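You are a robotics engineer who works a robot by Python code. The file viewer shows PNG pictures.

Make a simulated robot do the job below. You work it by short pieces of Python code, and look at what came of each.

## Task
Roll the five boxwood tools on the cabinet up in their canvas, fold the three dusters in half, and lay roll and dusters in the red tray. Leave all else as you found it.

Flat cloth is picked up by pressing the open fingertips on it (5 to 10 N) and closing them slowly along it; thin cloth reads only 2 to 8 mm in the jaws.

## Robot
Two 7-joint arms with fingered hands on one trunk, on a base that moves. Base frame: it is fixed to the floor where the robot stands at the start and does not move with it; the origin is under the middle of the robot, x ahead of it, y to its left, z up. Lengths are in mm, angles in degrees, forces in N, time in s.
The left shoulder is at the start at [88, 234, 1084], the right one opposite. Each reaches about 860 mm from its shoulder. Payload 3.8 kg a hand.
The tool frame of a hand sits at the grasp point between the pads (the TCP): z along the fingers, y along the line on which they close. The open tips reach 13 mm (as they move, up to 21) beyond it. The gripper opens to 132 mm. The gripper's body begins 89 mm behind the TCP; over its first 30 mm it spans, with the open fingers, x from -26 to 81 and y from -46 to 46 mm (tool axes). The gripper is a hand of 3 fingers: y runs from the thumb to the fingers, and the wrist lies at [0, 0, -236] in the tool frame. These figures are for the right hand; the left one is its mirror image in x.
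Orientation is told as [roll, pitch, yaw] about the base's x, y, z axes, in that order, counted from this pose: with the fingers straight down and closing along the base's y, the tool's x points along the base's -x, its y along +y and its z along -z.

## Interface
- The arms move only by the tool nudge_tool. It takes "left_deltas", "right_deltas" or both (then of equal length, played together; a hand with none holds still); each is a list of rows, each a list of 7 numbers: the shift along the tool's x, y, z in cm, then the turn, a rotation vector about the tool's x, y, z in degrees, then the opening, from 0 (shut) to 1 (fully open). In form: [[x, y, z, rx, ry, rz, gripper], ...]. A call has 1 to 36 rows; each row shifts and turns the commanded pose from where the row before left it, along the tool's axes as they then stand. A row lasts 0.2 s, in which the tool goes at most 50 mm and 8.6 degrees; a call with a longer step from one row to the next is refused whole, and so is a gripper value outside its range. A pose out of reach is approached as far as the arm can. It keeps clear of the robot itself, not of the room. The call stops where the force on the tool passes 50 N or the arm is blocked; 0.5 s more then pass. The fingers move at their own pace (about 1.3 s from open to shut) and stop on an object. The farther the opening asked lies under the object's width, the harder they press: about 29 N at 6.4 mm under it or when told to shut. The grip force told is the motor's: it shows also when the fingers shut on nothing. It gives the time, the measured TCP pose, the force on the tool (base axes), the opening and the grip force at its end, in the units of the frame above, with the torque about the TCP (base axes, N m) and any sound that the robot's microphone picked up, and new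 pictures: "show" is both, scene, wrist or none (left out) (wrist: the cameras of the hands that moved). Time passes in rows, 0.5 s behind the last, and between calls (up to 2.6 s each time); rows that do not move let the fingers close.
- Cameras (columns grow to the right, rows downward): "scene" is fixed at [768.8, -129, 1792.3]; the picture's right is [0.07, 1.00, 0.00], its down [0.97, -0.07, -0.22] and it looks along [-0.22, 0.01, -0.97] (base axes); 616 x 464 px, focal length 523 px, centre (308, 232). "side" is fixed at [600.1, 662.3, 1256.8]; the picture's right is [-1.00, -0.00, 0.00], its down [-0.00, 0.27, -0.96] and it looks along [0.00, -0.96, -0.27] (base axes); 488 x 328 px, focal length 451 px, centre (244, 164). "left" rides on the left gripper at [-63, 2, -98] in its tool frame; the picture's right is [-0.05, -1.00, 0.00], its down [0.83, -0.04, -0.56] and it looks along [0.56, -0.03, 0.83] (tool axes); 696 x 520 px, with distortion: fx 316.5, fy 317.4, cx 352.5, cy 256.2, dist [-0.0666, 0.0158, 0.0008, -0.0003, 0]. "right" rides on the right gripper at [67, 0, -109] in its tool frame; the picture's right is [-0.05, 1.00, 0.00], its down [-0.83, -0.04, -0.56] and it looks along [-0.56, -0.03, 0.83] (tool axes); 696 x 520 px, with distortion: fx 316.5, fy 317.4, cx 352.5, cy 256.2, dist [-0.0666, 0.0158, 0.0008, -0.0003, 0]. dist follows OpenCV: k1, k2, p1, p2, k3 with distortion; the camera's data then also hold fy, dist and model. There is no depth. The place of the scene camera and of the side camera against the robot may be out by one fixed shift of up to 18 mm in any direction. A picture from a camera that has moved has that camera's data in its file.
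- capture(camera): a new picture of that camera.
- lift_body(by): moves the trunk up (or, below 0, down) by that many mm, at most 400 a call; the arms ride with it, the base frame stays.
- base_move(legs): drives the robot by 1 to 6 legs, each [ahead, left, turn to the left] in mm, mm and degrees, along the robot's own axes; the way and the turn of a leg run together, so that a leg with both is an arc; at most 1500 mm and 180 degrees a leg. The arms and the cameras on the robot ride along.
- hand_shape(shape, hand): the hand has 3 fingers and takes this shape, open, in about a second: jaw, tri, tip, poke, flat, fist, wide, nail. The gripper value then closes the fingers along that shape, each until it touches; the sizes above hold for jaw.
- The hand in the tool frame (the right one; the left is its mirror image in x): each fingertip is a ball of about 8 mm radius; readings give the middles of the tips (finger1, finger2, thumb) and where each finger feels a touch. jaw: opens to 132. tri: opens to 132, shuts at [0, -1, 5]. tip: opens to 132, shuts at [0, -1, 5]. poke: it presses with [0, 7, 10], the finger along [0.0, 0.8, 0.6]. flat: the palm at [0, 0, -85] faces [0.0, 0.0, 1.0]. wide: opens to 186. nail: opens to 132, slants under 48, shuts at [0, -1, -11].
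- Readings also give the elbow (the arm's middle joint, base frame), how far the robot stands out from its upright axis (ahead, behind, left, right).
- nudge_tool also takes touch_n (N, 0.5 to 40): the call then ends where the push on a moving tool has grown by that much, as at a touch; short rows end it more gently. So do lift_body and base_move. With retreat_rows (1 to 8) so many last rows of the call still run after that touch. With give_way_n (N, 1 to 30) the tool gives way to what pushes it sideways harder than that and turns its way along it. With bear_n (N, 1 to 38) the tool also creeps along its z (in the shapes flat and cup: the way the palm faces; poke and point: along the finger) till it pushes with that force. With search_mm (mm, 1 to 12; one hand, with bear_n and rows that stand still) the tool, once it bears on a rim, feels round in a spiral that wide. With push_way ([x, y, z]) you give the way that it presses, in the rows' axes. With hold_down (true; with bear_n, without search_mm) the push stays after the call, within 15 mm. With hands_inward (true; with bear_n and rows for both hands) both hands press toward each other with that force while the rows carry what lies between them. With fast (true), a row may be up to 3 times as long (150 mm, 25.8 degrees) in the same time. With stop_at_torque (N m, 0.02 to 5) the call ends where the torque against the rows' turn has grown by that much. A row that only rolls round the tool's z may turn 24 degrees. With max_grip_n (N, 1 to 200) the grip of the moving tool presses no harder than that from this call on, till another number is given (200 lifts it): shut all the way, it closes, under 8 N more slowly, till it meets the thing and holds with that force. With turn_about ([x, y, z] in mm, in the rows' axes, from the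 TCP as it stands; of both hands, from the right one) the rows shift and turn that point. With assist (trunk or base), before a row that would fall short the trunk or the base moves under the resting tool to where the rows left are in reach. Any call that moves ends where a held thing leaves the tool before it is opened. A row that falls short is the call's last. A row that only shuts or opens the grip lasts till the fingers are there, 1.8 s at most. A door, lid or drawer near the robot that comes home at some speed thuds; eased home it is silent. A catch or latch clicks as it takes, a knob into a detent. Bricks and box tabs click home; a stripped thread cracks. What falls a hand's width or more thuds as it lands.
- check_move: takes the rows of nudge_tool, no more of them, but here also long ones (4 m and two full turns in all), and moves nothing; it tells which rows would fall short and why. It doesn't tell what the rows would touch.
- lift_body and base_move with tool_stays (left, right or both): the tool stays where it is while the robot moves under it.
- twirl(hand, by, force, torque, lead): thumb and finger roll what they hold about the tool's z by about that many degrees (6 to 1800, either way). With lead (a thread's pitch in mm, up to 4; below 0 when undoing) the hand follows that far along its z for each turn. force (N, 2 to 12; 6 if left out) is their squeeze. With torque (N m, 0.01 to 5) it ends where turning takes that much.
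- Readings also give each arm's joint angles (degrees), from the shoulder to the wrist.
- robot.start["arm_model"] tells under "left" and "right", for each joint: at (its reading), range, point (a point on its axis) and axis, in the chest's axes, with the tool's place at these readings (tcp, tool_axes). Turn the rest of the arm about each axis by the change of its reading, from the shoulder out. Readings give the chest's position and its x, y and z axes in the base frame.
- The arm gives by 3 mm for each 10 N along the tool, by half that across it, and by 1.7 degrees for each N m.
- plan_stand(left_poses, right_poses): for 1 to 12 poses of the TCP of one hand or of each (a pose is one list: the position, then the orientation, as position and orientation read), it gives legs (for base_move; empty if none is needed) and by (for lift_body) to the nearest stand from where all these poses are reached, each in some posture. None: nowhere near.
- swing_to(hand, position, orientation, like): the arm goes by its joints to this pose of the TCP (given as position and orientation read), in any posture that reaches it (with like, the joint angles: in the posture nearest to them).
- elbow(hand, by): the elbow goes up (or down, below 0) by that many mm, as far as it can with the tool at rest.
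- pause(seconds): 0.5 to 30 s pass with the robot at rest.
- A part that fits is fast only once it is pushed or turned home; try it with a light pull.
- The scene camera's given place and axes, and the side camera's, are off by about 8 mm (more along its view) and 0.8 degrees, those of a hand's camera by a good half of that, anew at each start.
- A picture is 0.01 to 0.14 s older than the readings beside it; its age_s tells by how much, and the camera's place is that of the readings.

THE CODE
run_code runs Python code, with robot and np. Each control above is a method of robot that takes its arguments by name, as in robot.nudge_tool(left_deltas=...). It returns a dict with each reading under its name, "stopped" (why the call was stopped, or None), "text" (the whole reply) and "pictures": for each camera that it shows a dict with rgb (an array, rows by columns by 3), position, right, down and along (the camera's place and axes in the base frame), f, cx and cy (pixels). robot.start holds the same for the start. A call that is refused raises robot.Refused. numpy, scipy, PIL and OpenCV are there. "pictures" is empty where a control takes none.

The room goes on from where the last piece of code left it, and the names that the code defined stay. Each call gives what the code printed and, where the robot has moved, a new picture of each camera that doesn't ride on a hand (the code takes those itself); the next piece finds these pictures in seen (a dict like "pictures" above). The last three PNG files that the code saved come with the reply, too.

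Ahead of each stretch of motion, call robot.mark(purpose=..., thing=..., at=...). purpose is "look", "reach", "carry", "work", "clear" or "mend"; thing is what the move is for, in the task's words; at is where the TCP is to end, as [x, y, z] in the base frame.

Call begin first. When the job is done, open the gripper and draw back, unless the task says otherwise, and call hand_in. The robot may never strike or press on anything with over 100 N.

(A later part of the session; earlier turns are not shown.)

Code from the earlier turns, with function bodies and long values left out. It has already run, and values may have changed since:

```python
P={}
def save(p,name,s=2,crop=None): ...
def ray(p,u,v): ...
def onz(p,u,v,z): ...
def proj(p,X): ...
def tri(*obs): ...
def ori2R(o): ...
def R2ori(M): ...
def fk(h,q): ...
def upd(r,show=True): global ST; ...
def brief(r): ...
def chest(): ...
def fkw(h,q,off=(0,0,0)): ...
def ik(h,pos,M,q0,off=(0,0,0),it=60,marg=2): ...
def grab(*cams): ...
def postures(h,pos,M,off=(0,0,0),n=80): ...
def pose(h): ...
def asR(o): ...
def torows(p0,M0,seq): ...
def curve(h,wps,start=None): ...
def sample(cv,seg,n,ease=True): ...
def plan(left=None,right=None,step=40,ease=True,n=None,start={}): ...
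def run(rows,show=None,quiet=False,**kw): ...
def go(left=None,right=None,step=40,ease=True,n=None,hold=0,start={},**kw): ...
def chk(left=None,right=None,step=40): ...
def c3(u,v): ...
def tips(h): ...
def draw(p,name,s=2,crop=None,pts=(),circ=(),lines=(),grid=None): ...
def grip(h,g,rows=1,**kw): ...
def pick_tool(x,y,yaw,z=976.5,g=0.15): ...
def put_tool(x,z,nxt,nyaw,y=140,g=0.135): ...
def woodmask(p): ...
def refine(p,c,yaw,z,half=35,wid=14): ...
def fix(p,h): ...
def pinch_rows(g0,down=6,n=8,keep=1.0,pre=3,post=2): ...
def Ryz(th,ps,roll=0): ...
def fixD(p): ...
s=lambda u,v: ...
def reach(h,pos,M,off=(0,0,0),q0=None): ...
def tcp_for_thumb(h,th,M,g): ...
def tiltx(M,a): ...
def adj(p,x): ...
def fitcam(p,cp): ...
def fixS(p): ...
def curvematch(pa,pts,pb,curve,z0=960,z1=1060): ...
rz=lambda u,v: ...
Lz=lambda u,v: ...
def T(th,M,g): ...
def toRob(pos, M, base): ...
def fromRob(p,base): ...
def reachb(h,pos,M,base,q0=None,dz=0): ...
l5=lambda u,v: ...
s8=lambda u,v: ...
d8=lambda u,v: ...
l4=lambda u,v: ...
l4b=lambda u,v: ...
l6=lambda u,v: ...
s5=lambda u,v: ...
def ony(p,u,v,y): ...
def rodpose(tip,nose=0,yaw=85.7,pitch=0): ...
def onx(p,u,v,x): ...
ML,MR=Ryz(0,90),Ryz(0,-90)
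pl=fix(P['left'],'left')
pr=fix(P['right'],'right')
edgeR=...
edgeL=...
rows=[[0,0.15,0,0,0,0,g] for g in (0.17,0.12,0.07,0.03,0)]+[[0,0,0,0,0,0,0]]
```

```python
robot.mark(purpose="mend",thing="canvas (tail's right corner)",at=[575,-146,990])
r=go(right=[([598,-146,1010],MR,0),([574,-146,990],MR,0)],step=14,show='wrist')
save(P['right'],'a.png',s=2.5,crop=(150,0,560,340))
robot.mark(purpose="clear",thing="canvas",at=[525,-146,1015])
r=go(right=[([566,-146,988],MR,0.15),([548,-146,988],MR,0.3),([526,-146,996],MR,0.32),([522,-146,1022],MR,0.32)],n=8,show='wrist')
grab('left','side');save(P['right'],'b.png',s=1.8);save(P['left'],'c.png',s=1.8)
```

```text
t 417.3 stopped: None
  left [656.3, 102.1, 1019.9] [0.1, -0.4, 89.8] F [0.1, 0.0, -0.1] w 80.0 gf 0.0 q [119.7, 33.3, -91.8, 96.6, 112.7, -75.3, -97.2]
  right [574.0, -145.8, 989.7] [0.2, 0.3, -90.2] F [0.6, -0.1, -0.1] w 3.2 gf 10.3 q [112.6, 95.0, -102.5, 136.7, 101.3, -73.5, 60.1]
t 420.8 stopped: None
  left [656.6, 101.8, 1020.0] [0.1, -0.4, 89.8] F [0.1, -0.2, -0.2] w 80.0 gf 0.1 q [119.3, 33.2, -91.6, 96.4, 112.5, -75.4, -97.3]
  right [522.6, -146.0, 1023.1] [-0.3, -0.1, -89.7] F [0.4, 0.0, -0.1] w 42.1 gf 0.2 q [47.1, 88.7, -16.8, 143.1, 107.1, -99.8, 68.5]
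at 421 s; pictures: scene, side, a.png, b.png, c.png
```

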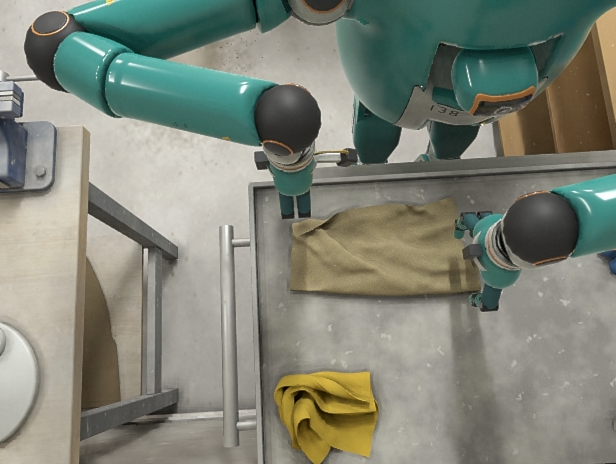

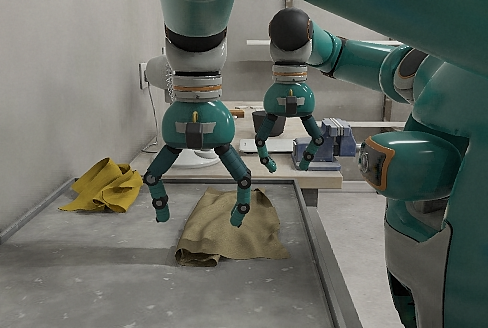

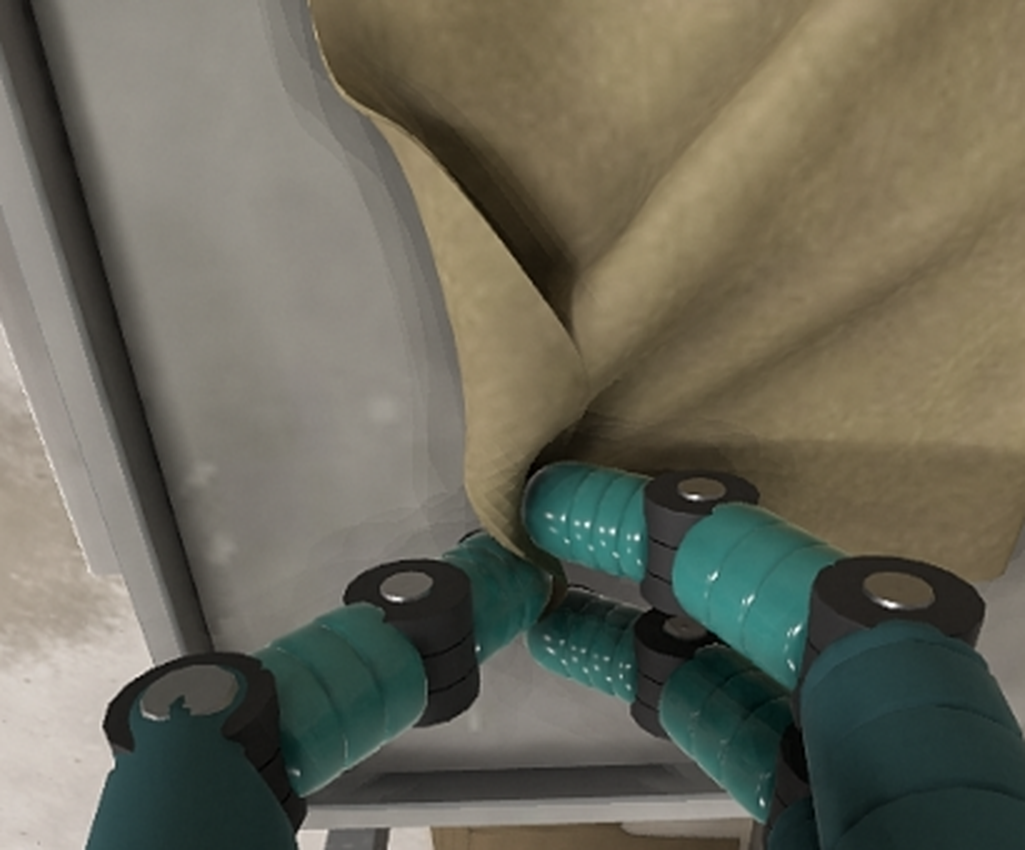

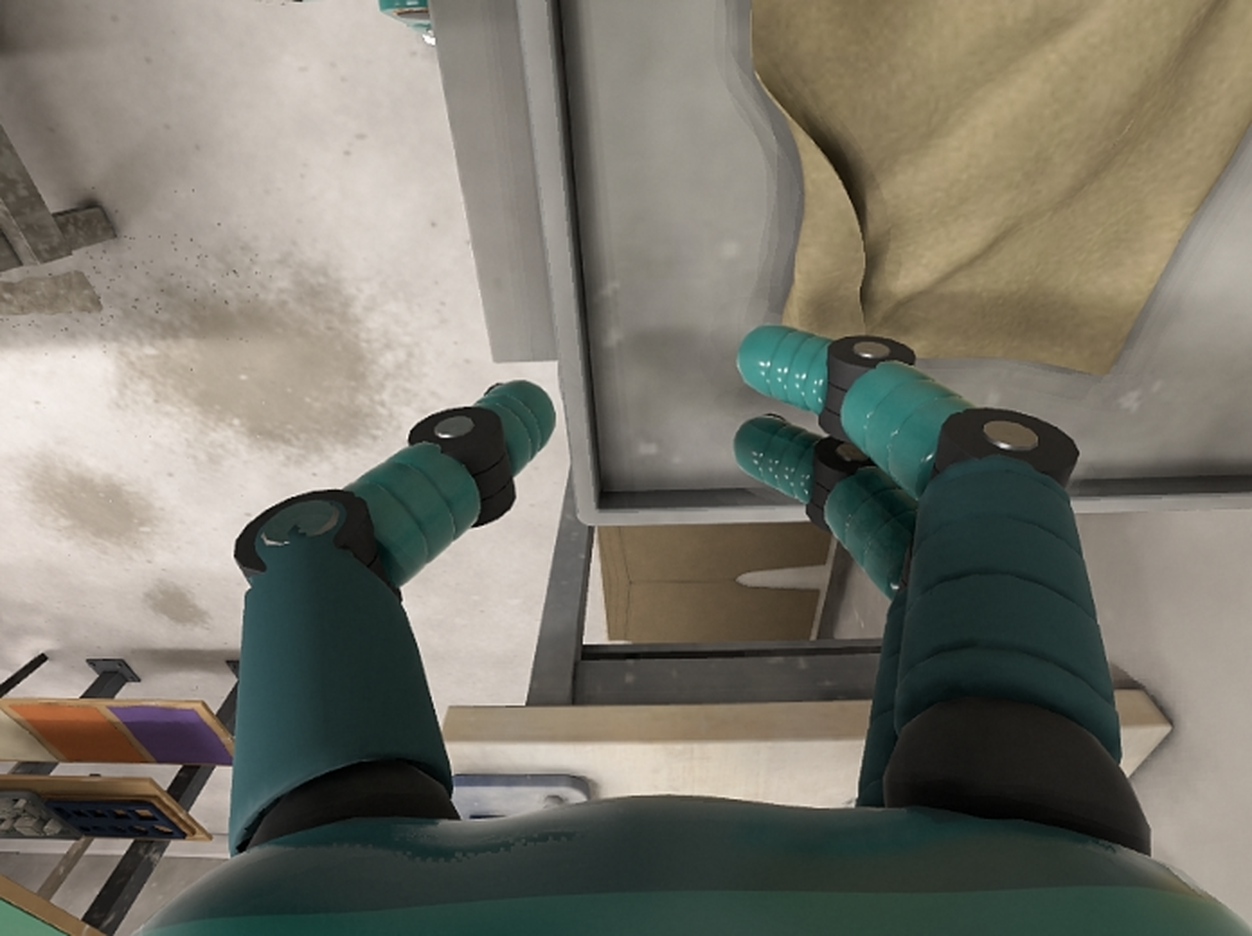

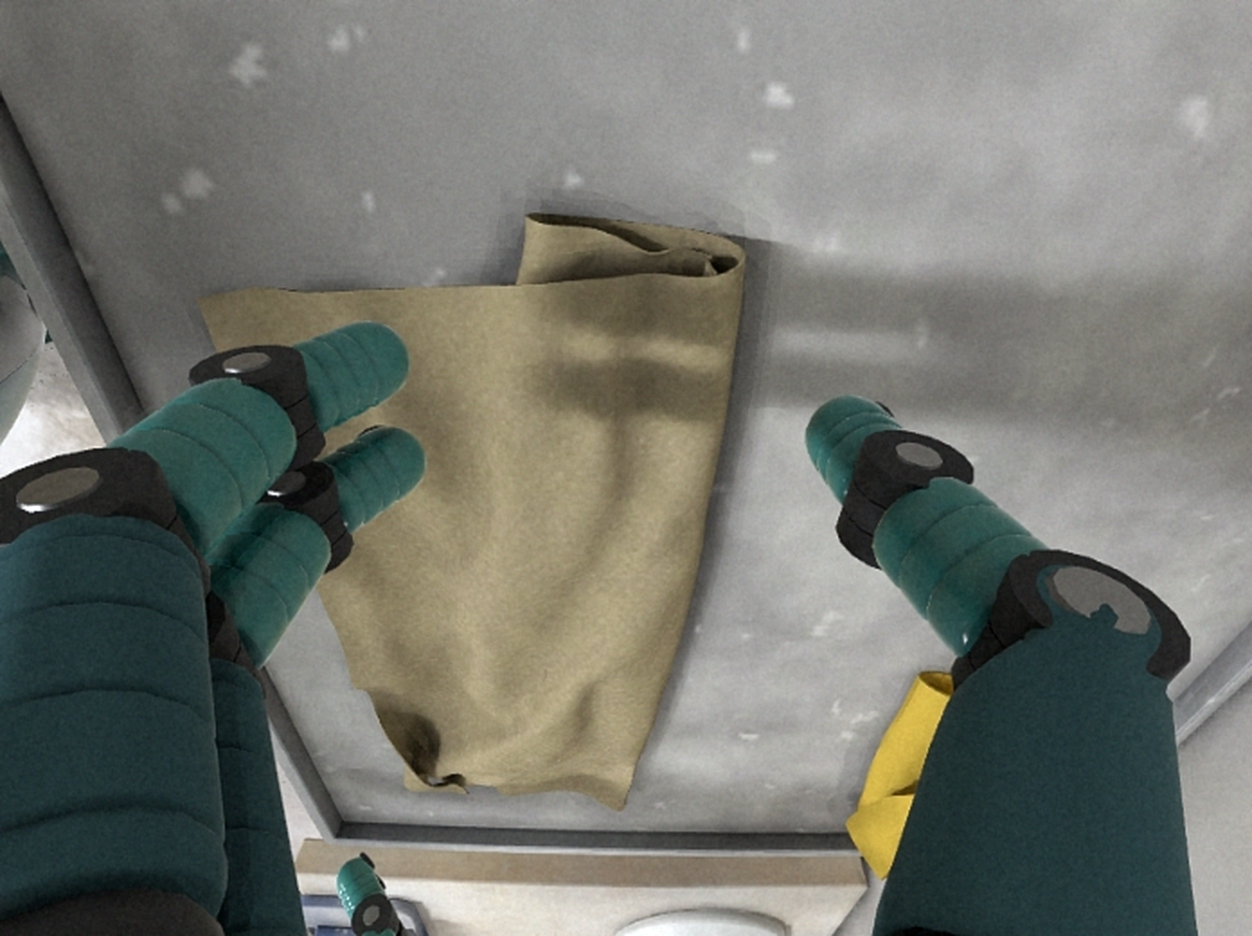

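```python
robot.mark(purpose="reach",thing="roll (its two empty ends)",at=[647,-138,982])
MR=Ryz(0,-92);ML=Ryz(0,88)
r=go(right=[([590,-141,1032],MR,0.5),([645,-138,1018],MR,0.62),([647,-138,982],MR,0.62)],left=[([657,101,1018],ML,0.6),([658,100,1012],ML,0.6),([659,100,979],ML,0.6)],step=22,show='both')
grab('side')
save(P['right'],'c.png',s=2.5,crop=(100,0,620,380));save(P['left'],'b.png',s=2.5,crop=(100,60,620,480));save(P['side'],'a.png',s=7,crop=(150,160,310,290))
```

```text
t 423.0 stopped: None
  left [658.2, 99.7, 978.9] [0.0, 0.0, 88.3] F [0.1, -0.4, 0.0] w 80.0 gf 0.2 q [116.4, 31.5, -94.0, 97.1, 108.7, -71.5, -97.3]
  right [646.3, -138.1, 981.7] [0.3, -0.1, -92.3] F [0.4, 0.1, 0.0] w 80.5 gf 0.1 q [63.3, 76.1, -42.0, 121.0, 92.0, -98.5, 60.6]
at 423 s; pictures: scene, side, c.png, b.png, a.png
```

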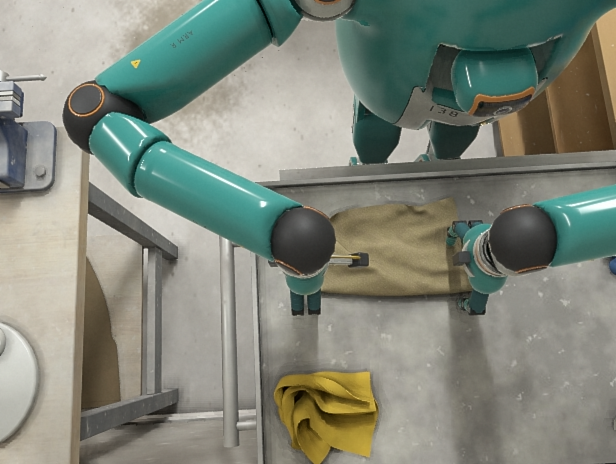

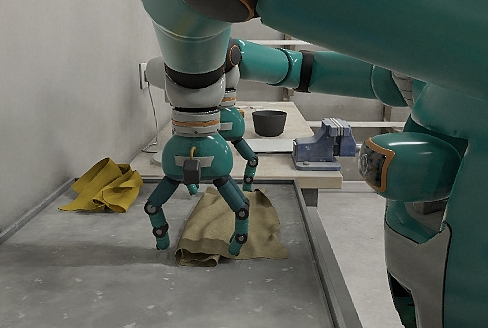

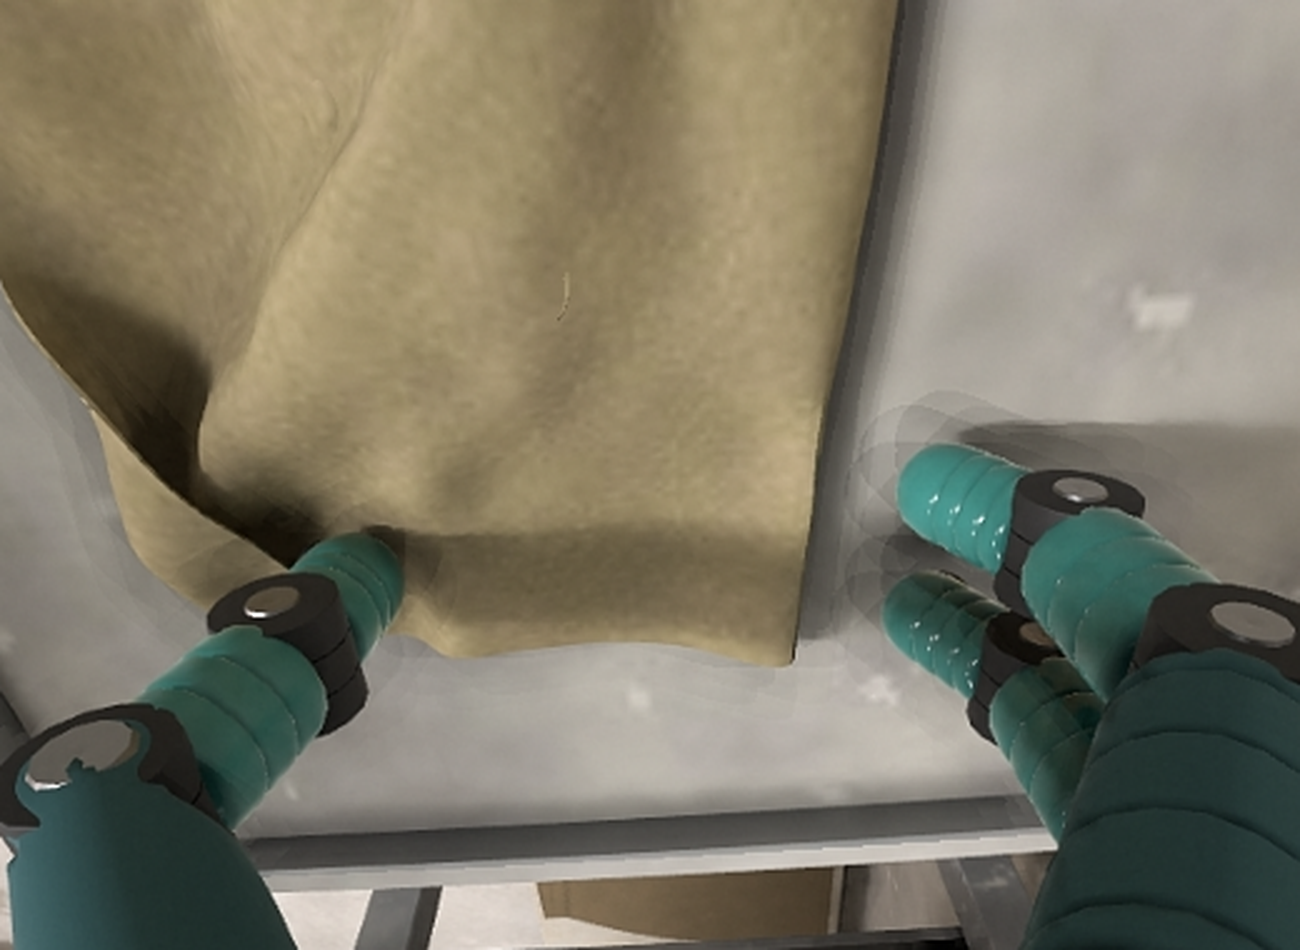

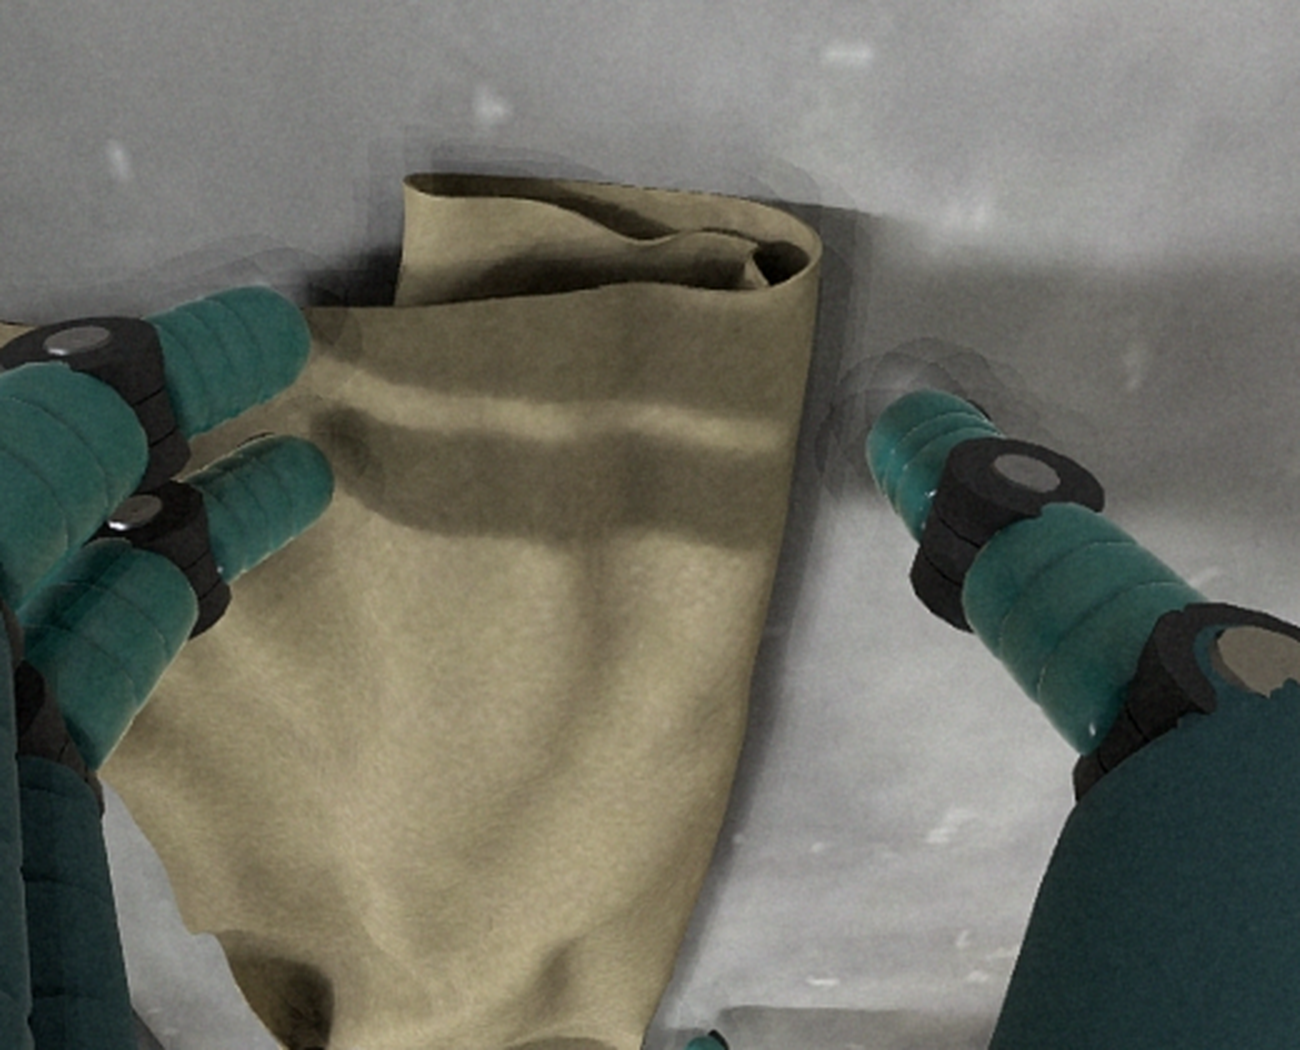

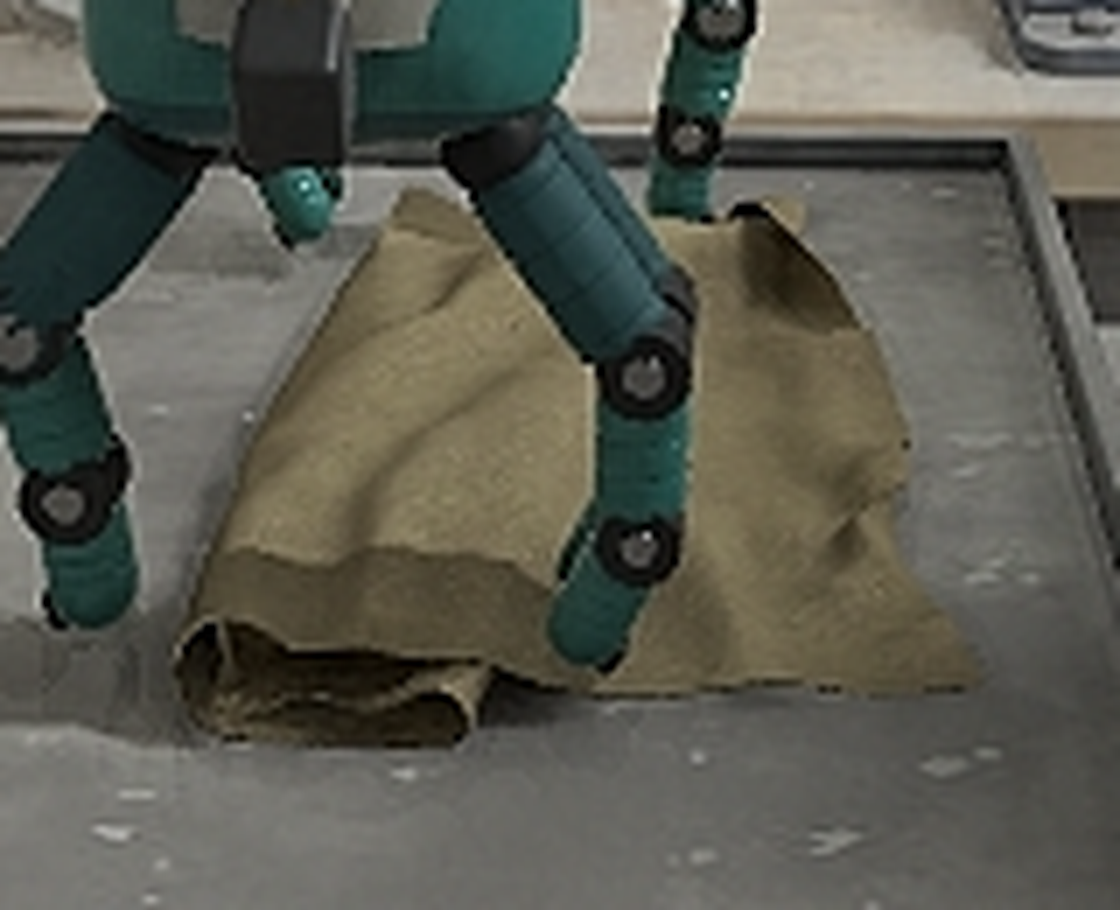

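```python
robot.mark(purpose="reach",thing="roll (pinch its two empty ends)",at=[647,-138,975])
rowsL=pinch_rows(0.6,down=5,n=15,keep=0,pre=2,post=2)
rowsR=pinch_rows(0.6,down=5,n=15,keep=0,pre=2,post=2)
r=run({'left':rowsL,'right':rowsR},bear_n=4.5,max_grip_n=15,show='both')
grab('side')
save(P['right'],'c.png',s=2.5,crop=(100,0,620,380));save(P['left'],'b.png',s=2.5,crop=(100,60,620,480));save(P['side'],'a.png',s=7,crop=(150,160,310,290))
```

```text
t 434.5 stopped: None
  left [658.2, 99.2, 969.5] [0.0, 0.2, 88.2] F [-0.7, -1.4, 4.0] w 9.9 gf 15.5 q [115.1, 31.1, -94.0, 97.1, 107.4, -71.0, -96.9]
  right [647.0, -137.7, 974.6] [0.5, -0.1, -92.3] F [1.0, 0.5, 4.4] w 6.7 gf 14.9 q [62.4, 75.8, -42.3, 121.1, 90.9, -97.8, 60.5]
at 435 s; pictures: scene, side, c.png, b.png, a.png
```

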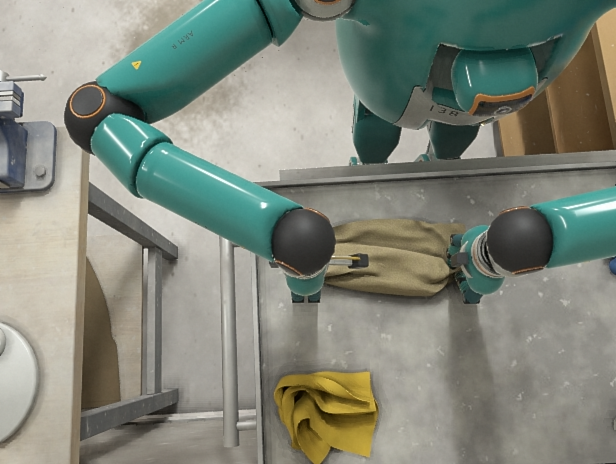

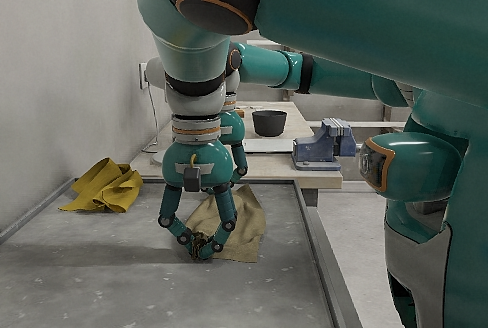

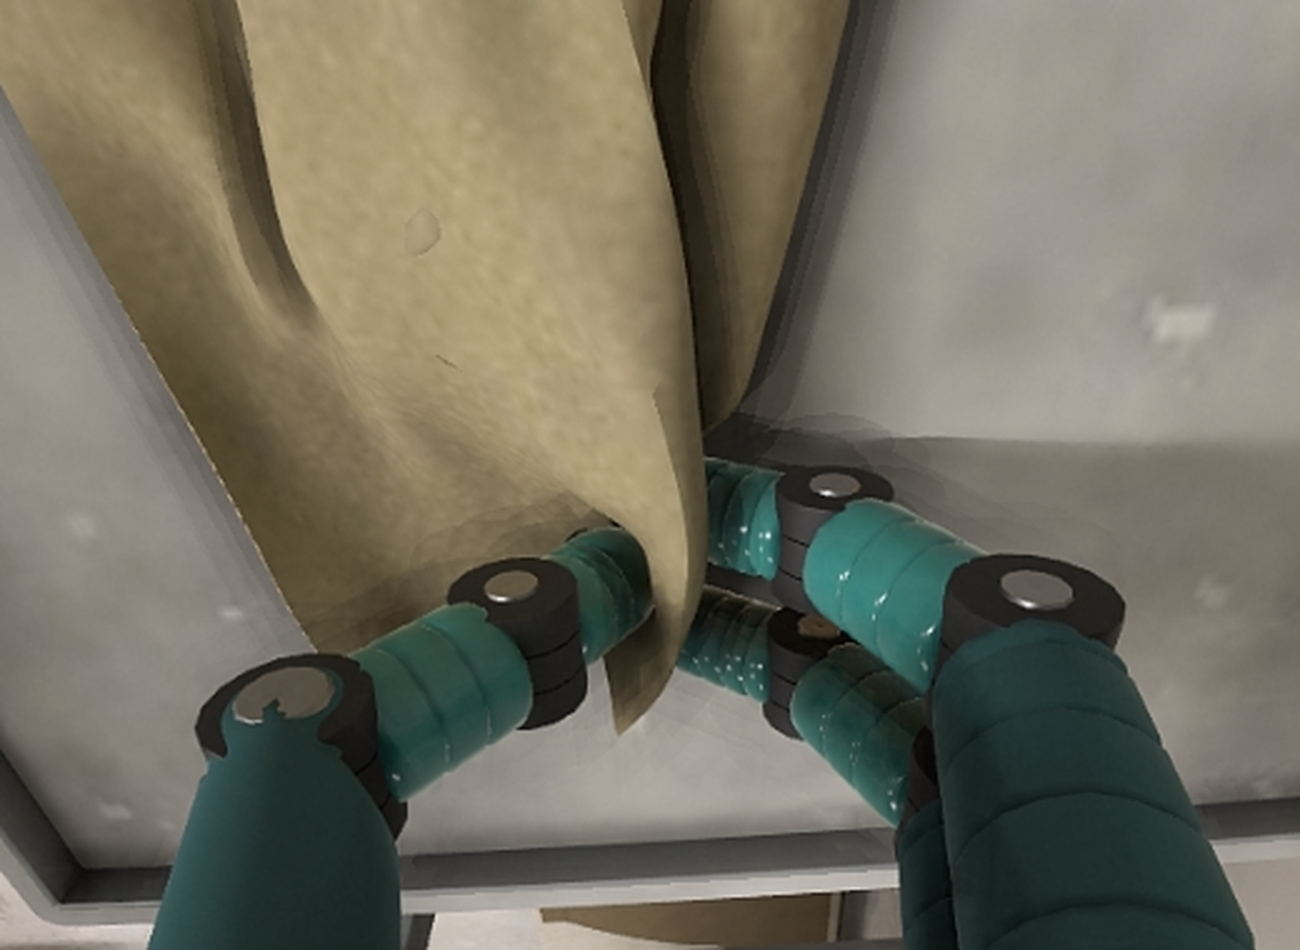

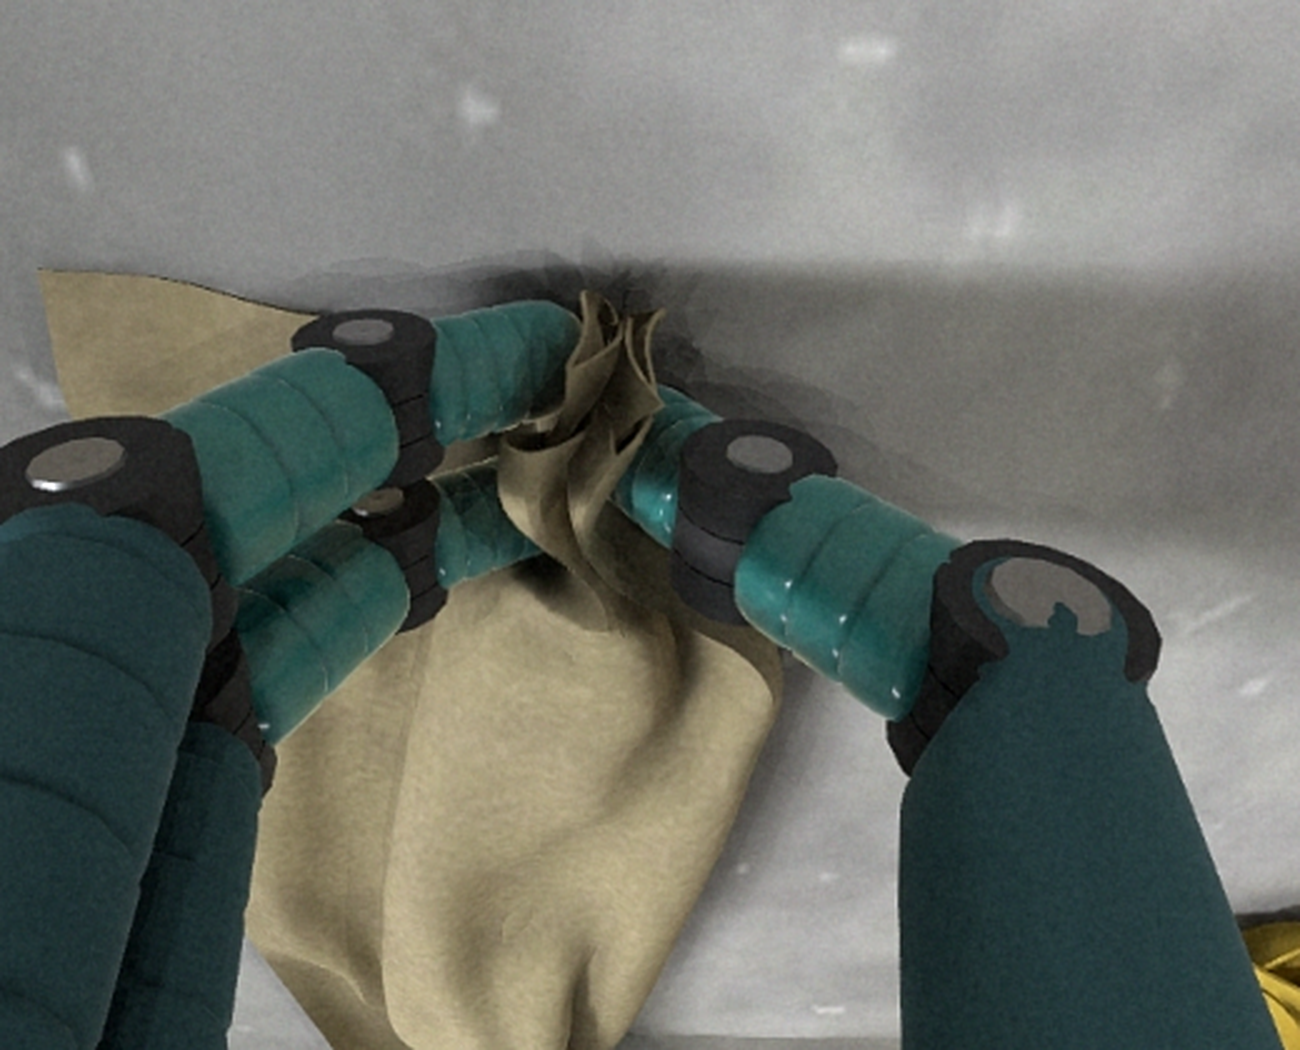

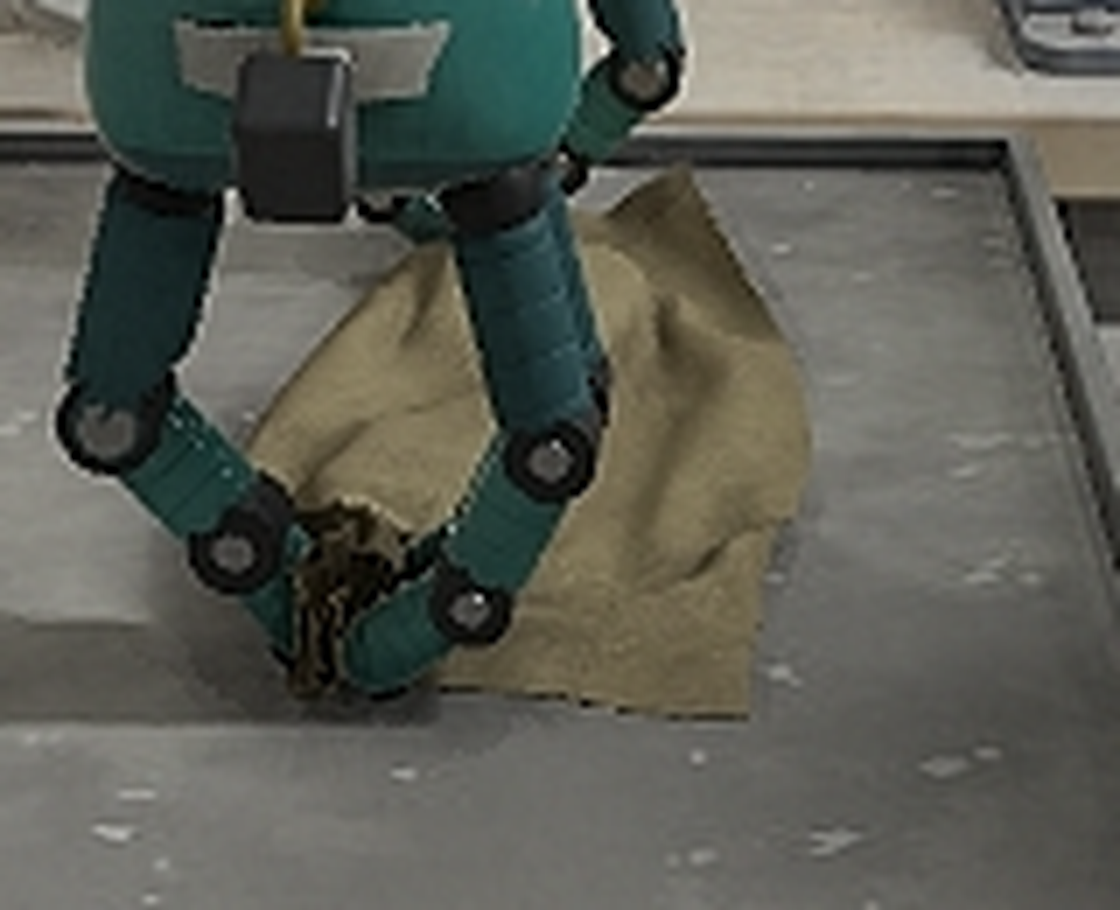

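```python
robot.mark(purpose="carry",thing="roll",at=[647,-135,1012])
r=go(left=[([658,97,1008],ML,0)],right=[([647,-135,1012],MR,0)],step=7,hold=2,show='both')
grab('side')
save(P['right'],'c.png',s=2.5,crop=(100,0,620,380));save(P['left'],'b.png',s=2.5,crop=(100,60,620,480));save(P['side'],'a.png',s=7,crop=(150,150,310,280))
```

```text
t 436.4 stopped: None
  left [659.1, 97.6, 1006.4] [-0.1, 0.0, 87.8] F [-0.2, -0.8, -0.7] w 4.6 gf 15.1 q [117.5, 32.3, -90.9, 96.2, 110.2, -75.1, -98.4]
  right [646.7, -135.7, 1010.1] [0.0, -0.1, -92.3] F [0.2, 0.4, -0.5] w 5.1 gf 15.4 q [66.5, 76.0, -40.4, 120.0, 95.5, -101.8, 61.2]
at 436 s; pictures: scene, side, c.png, b.png, a.png
```

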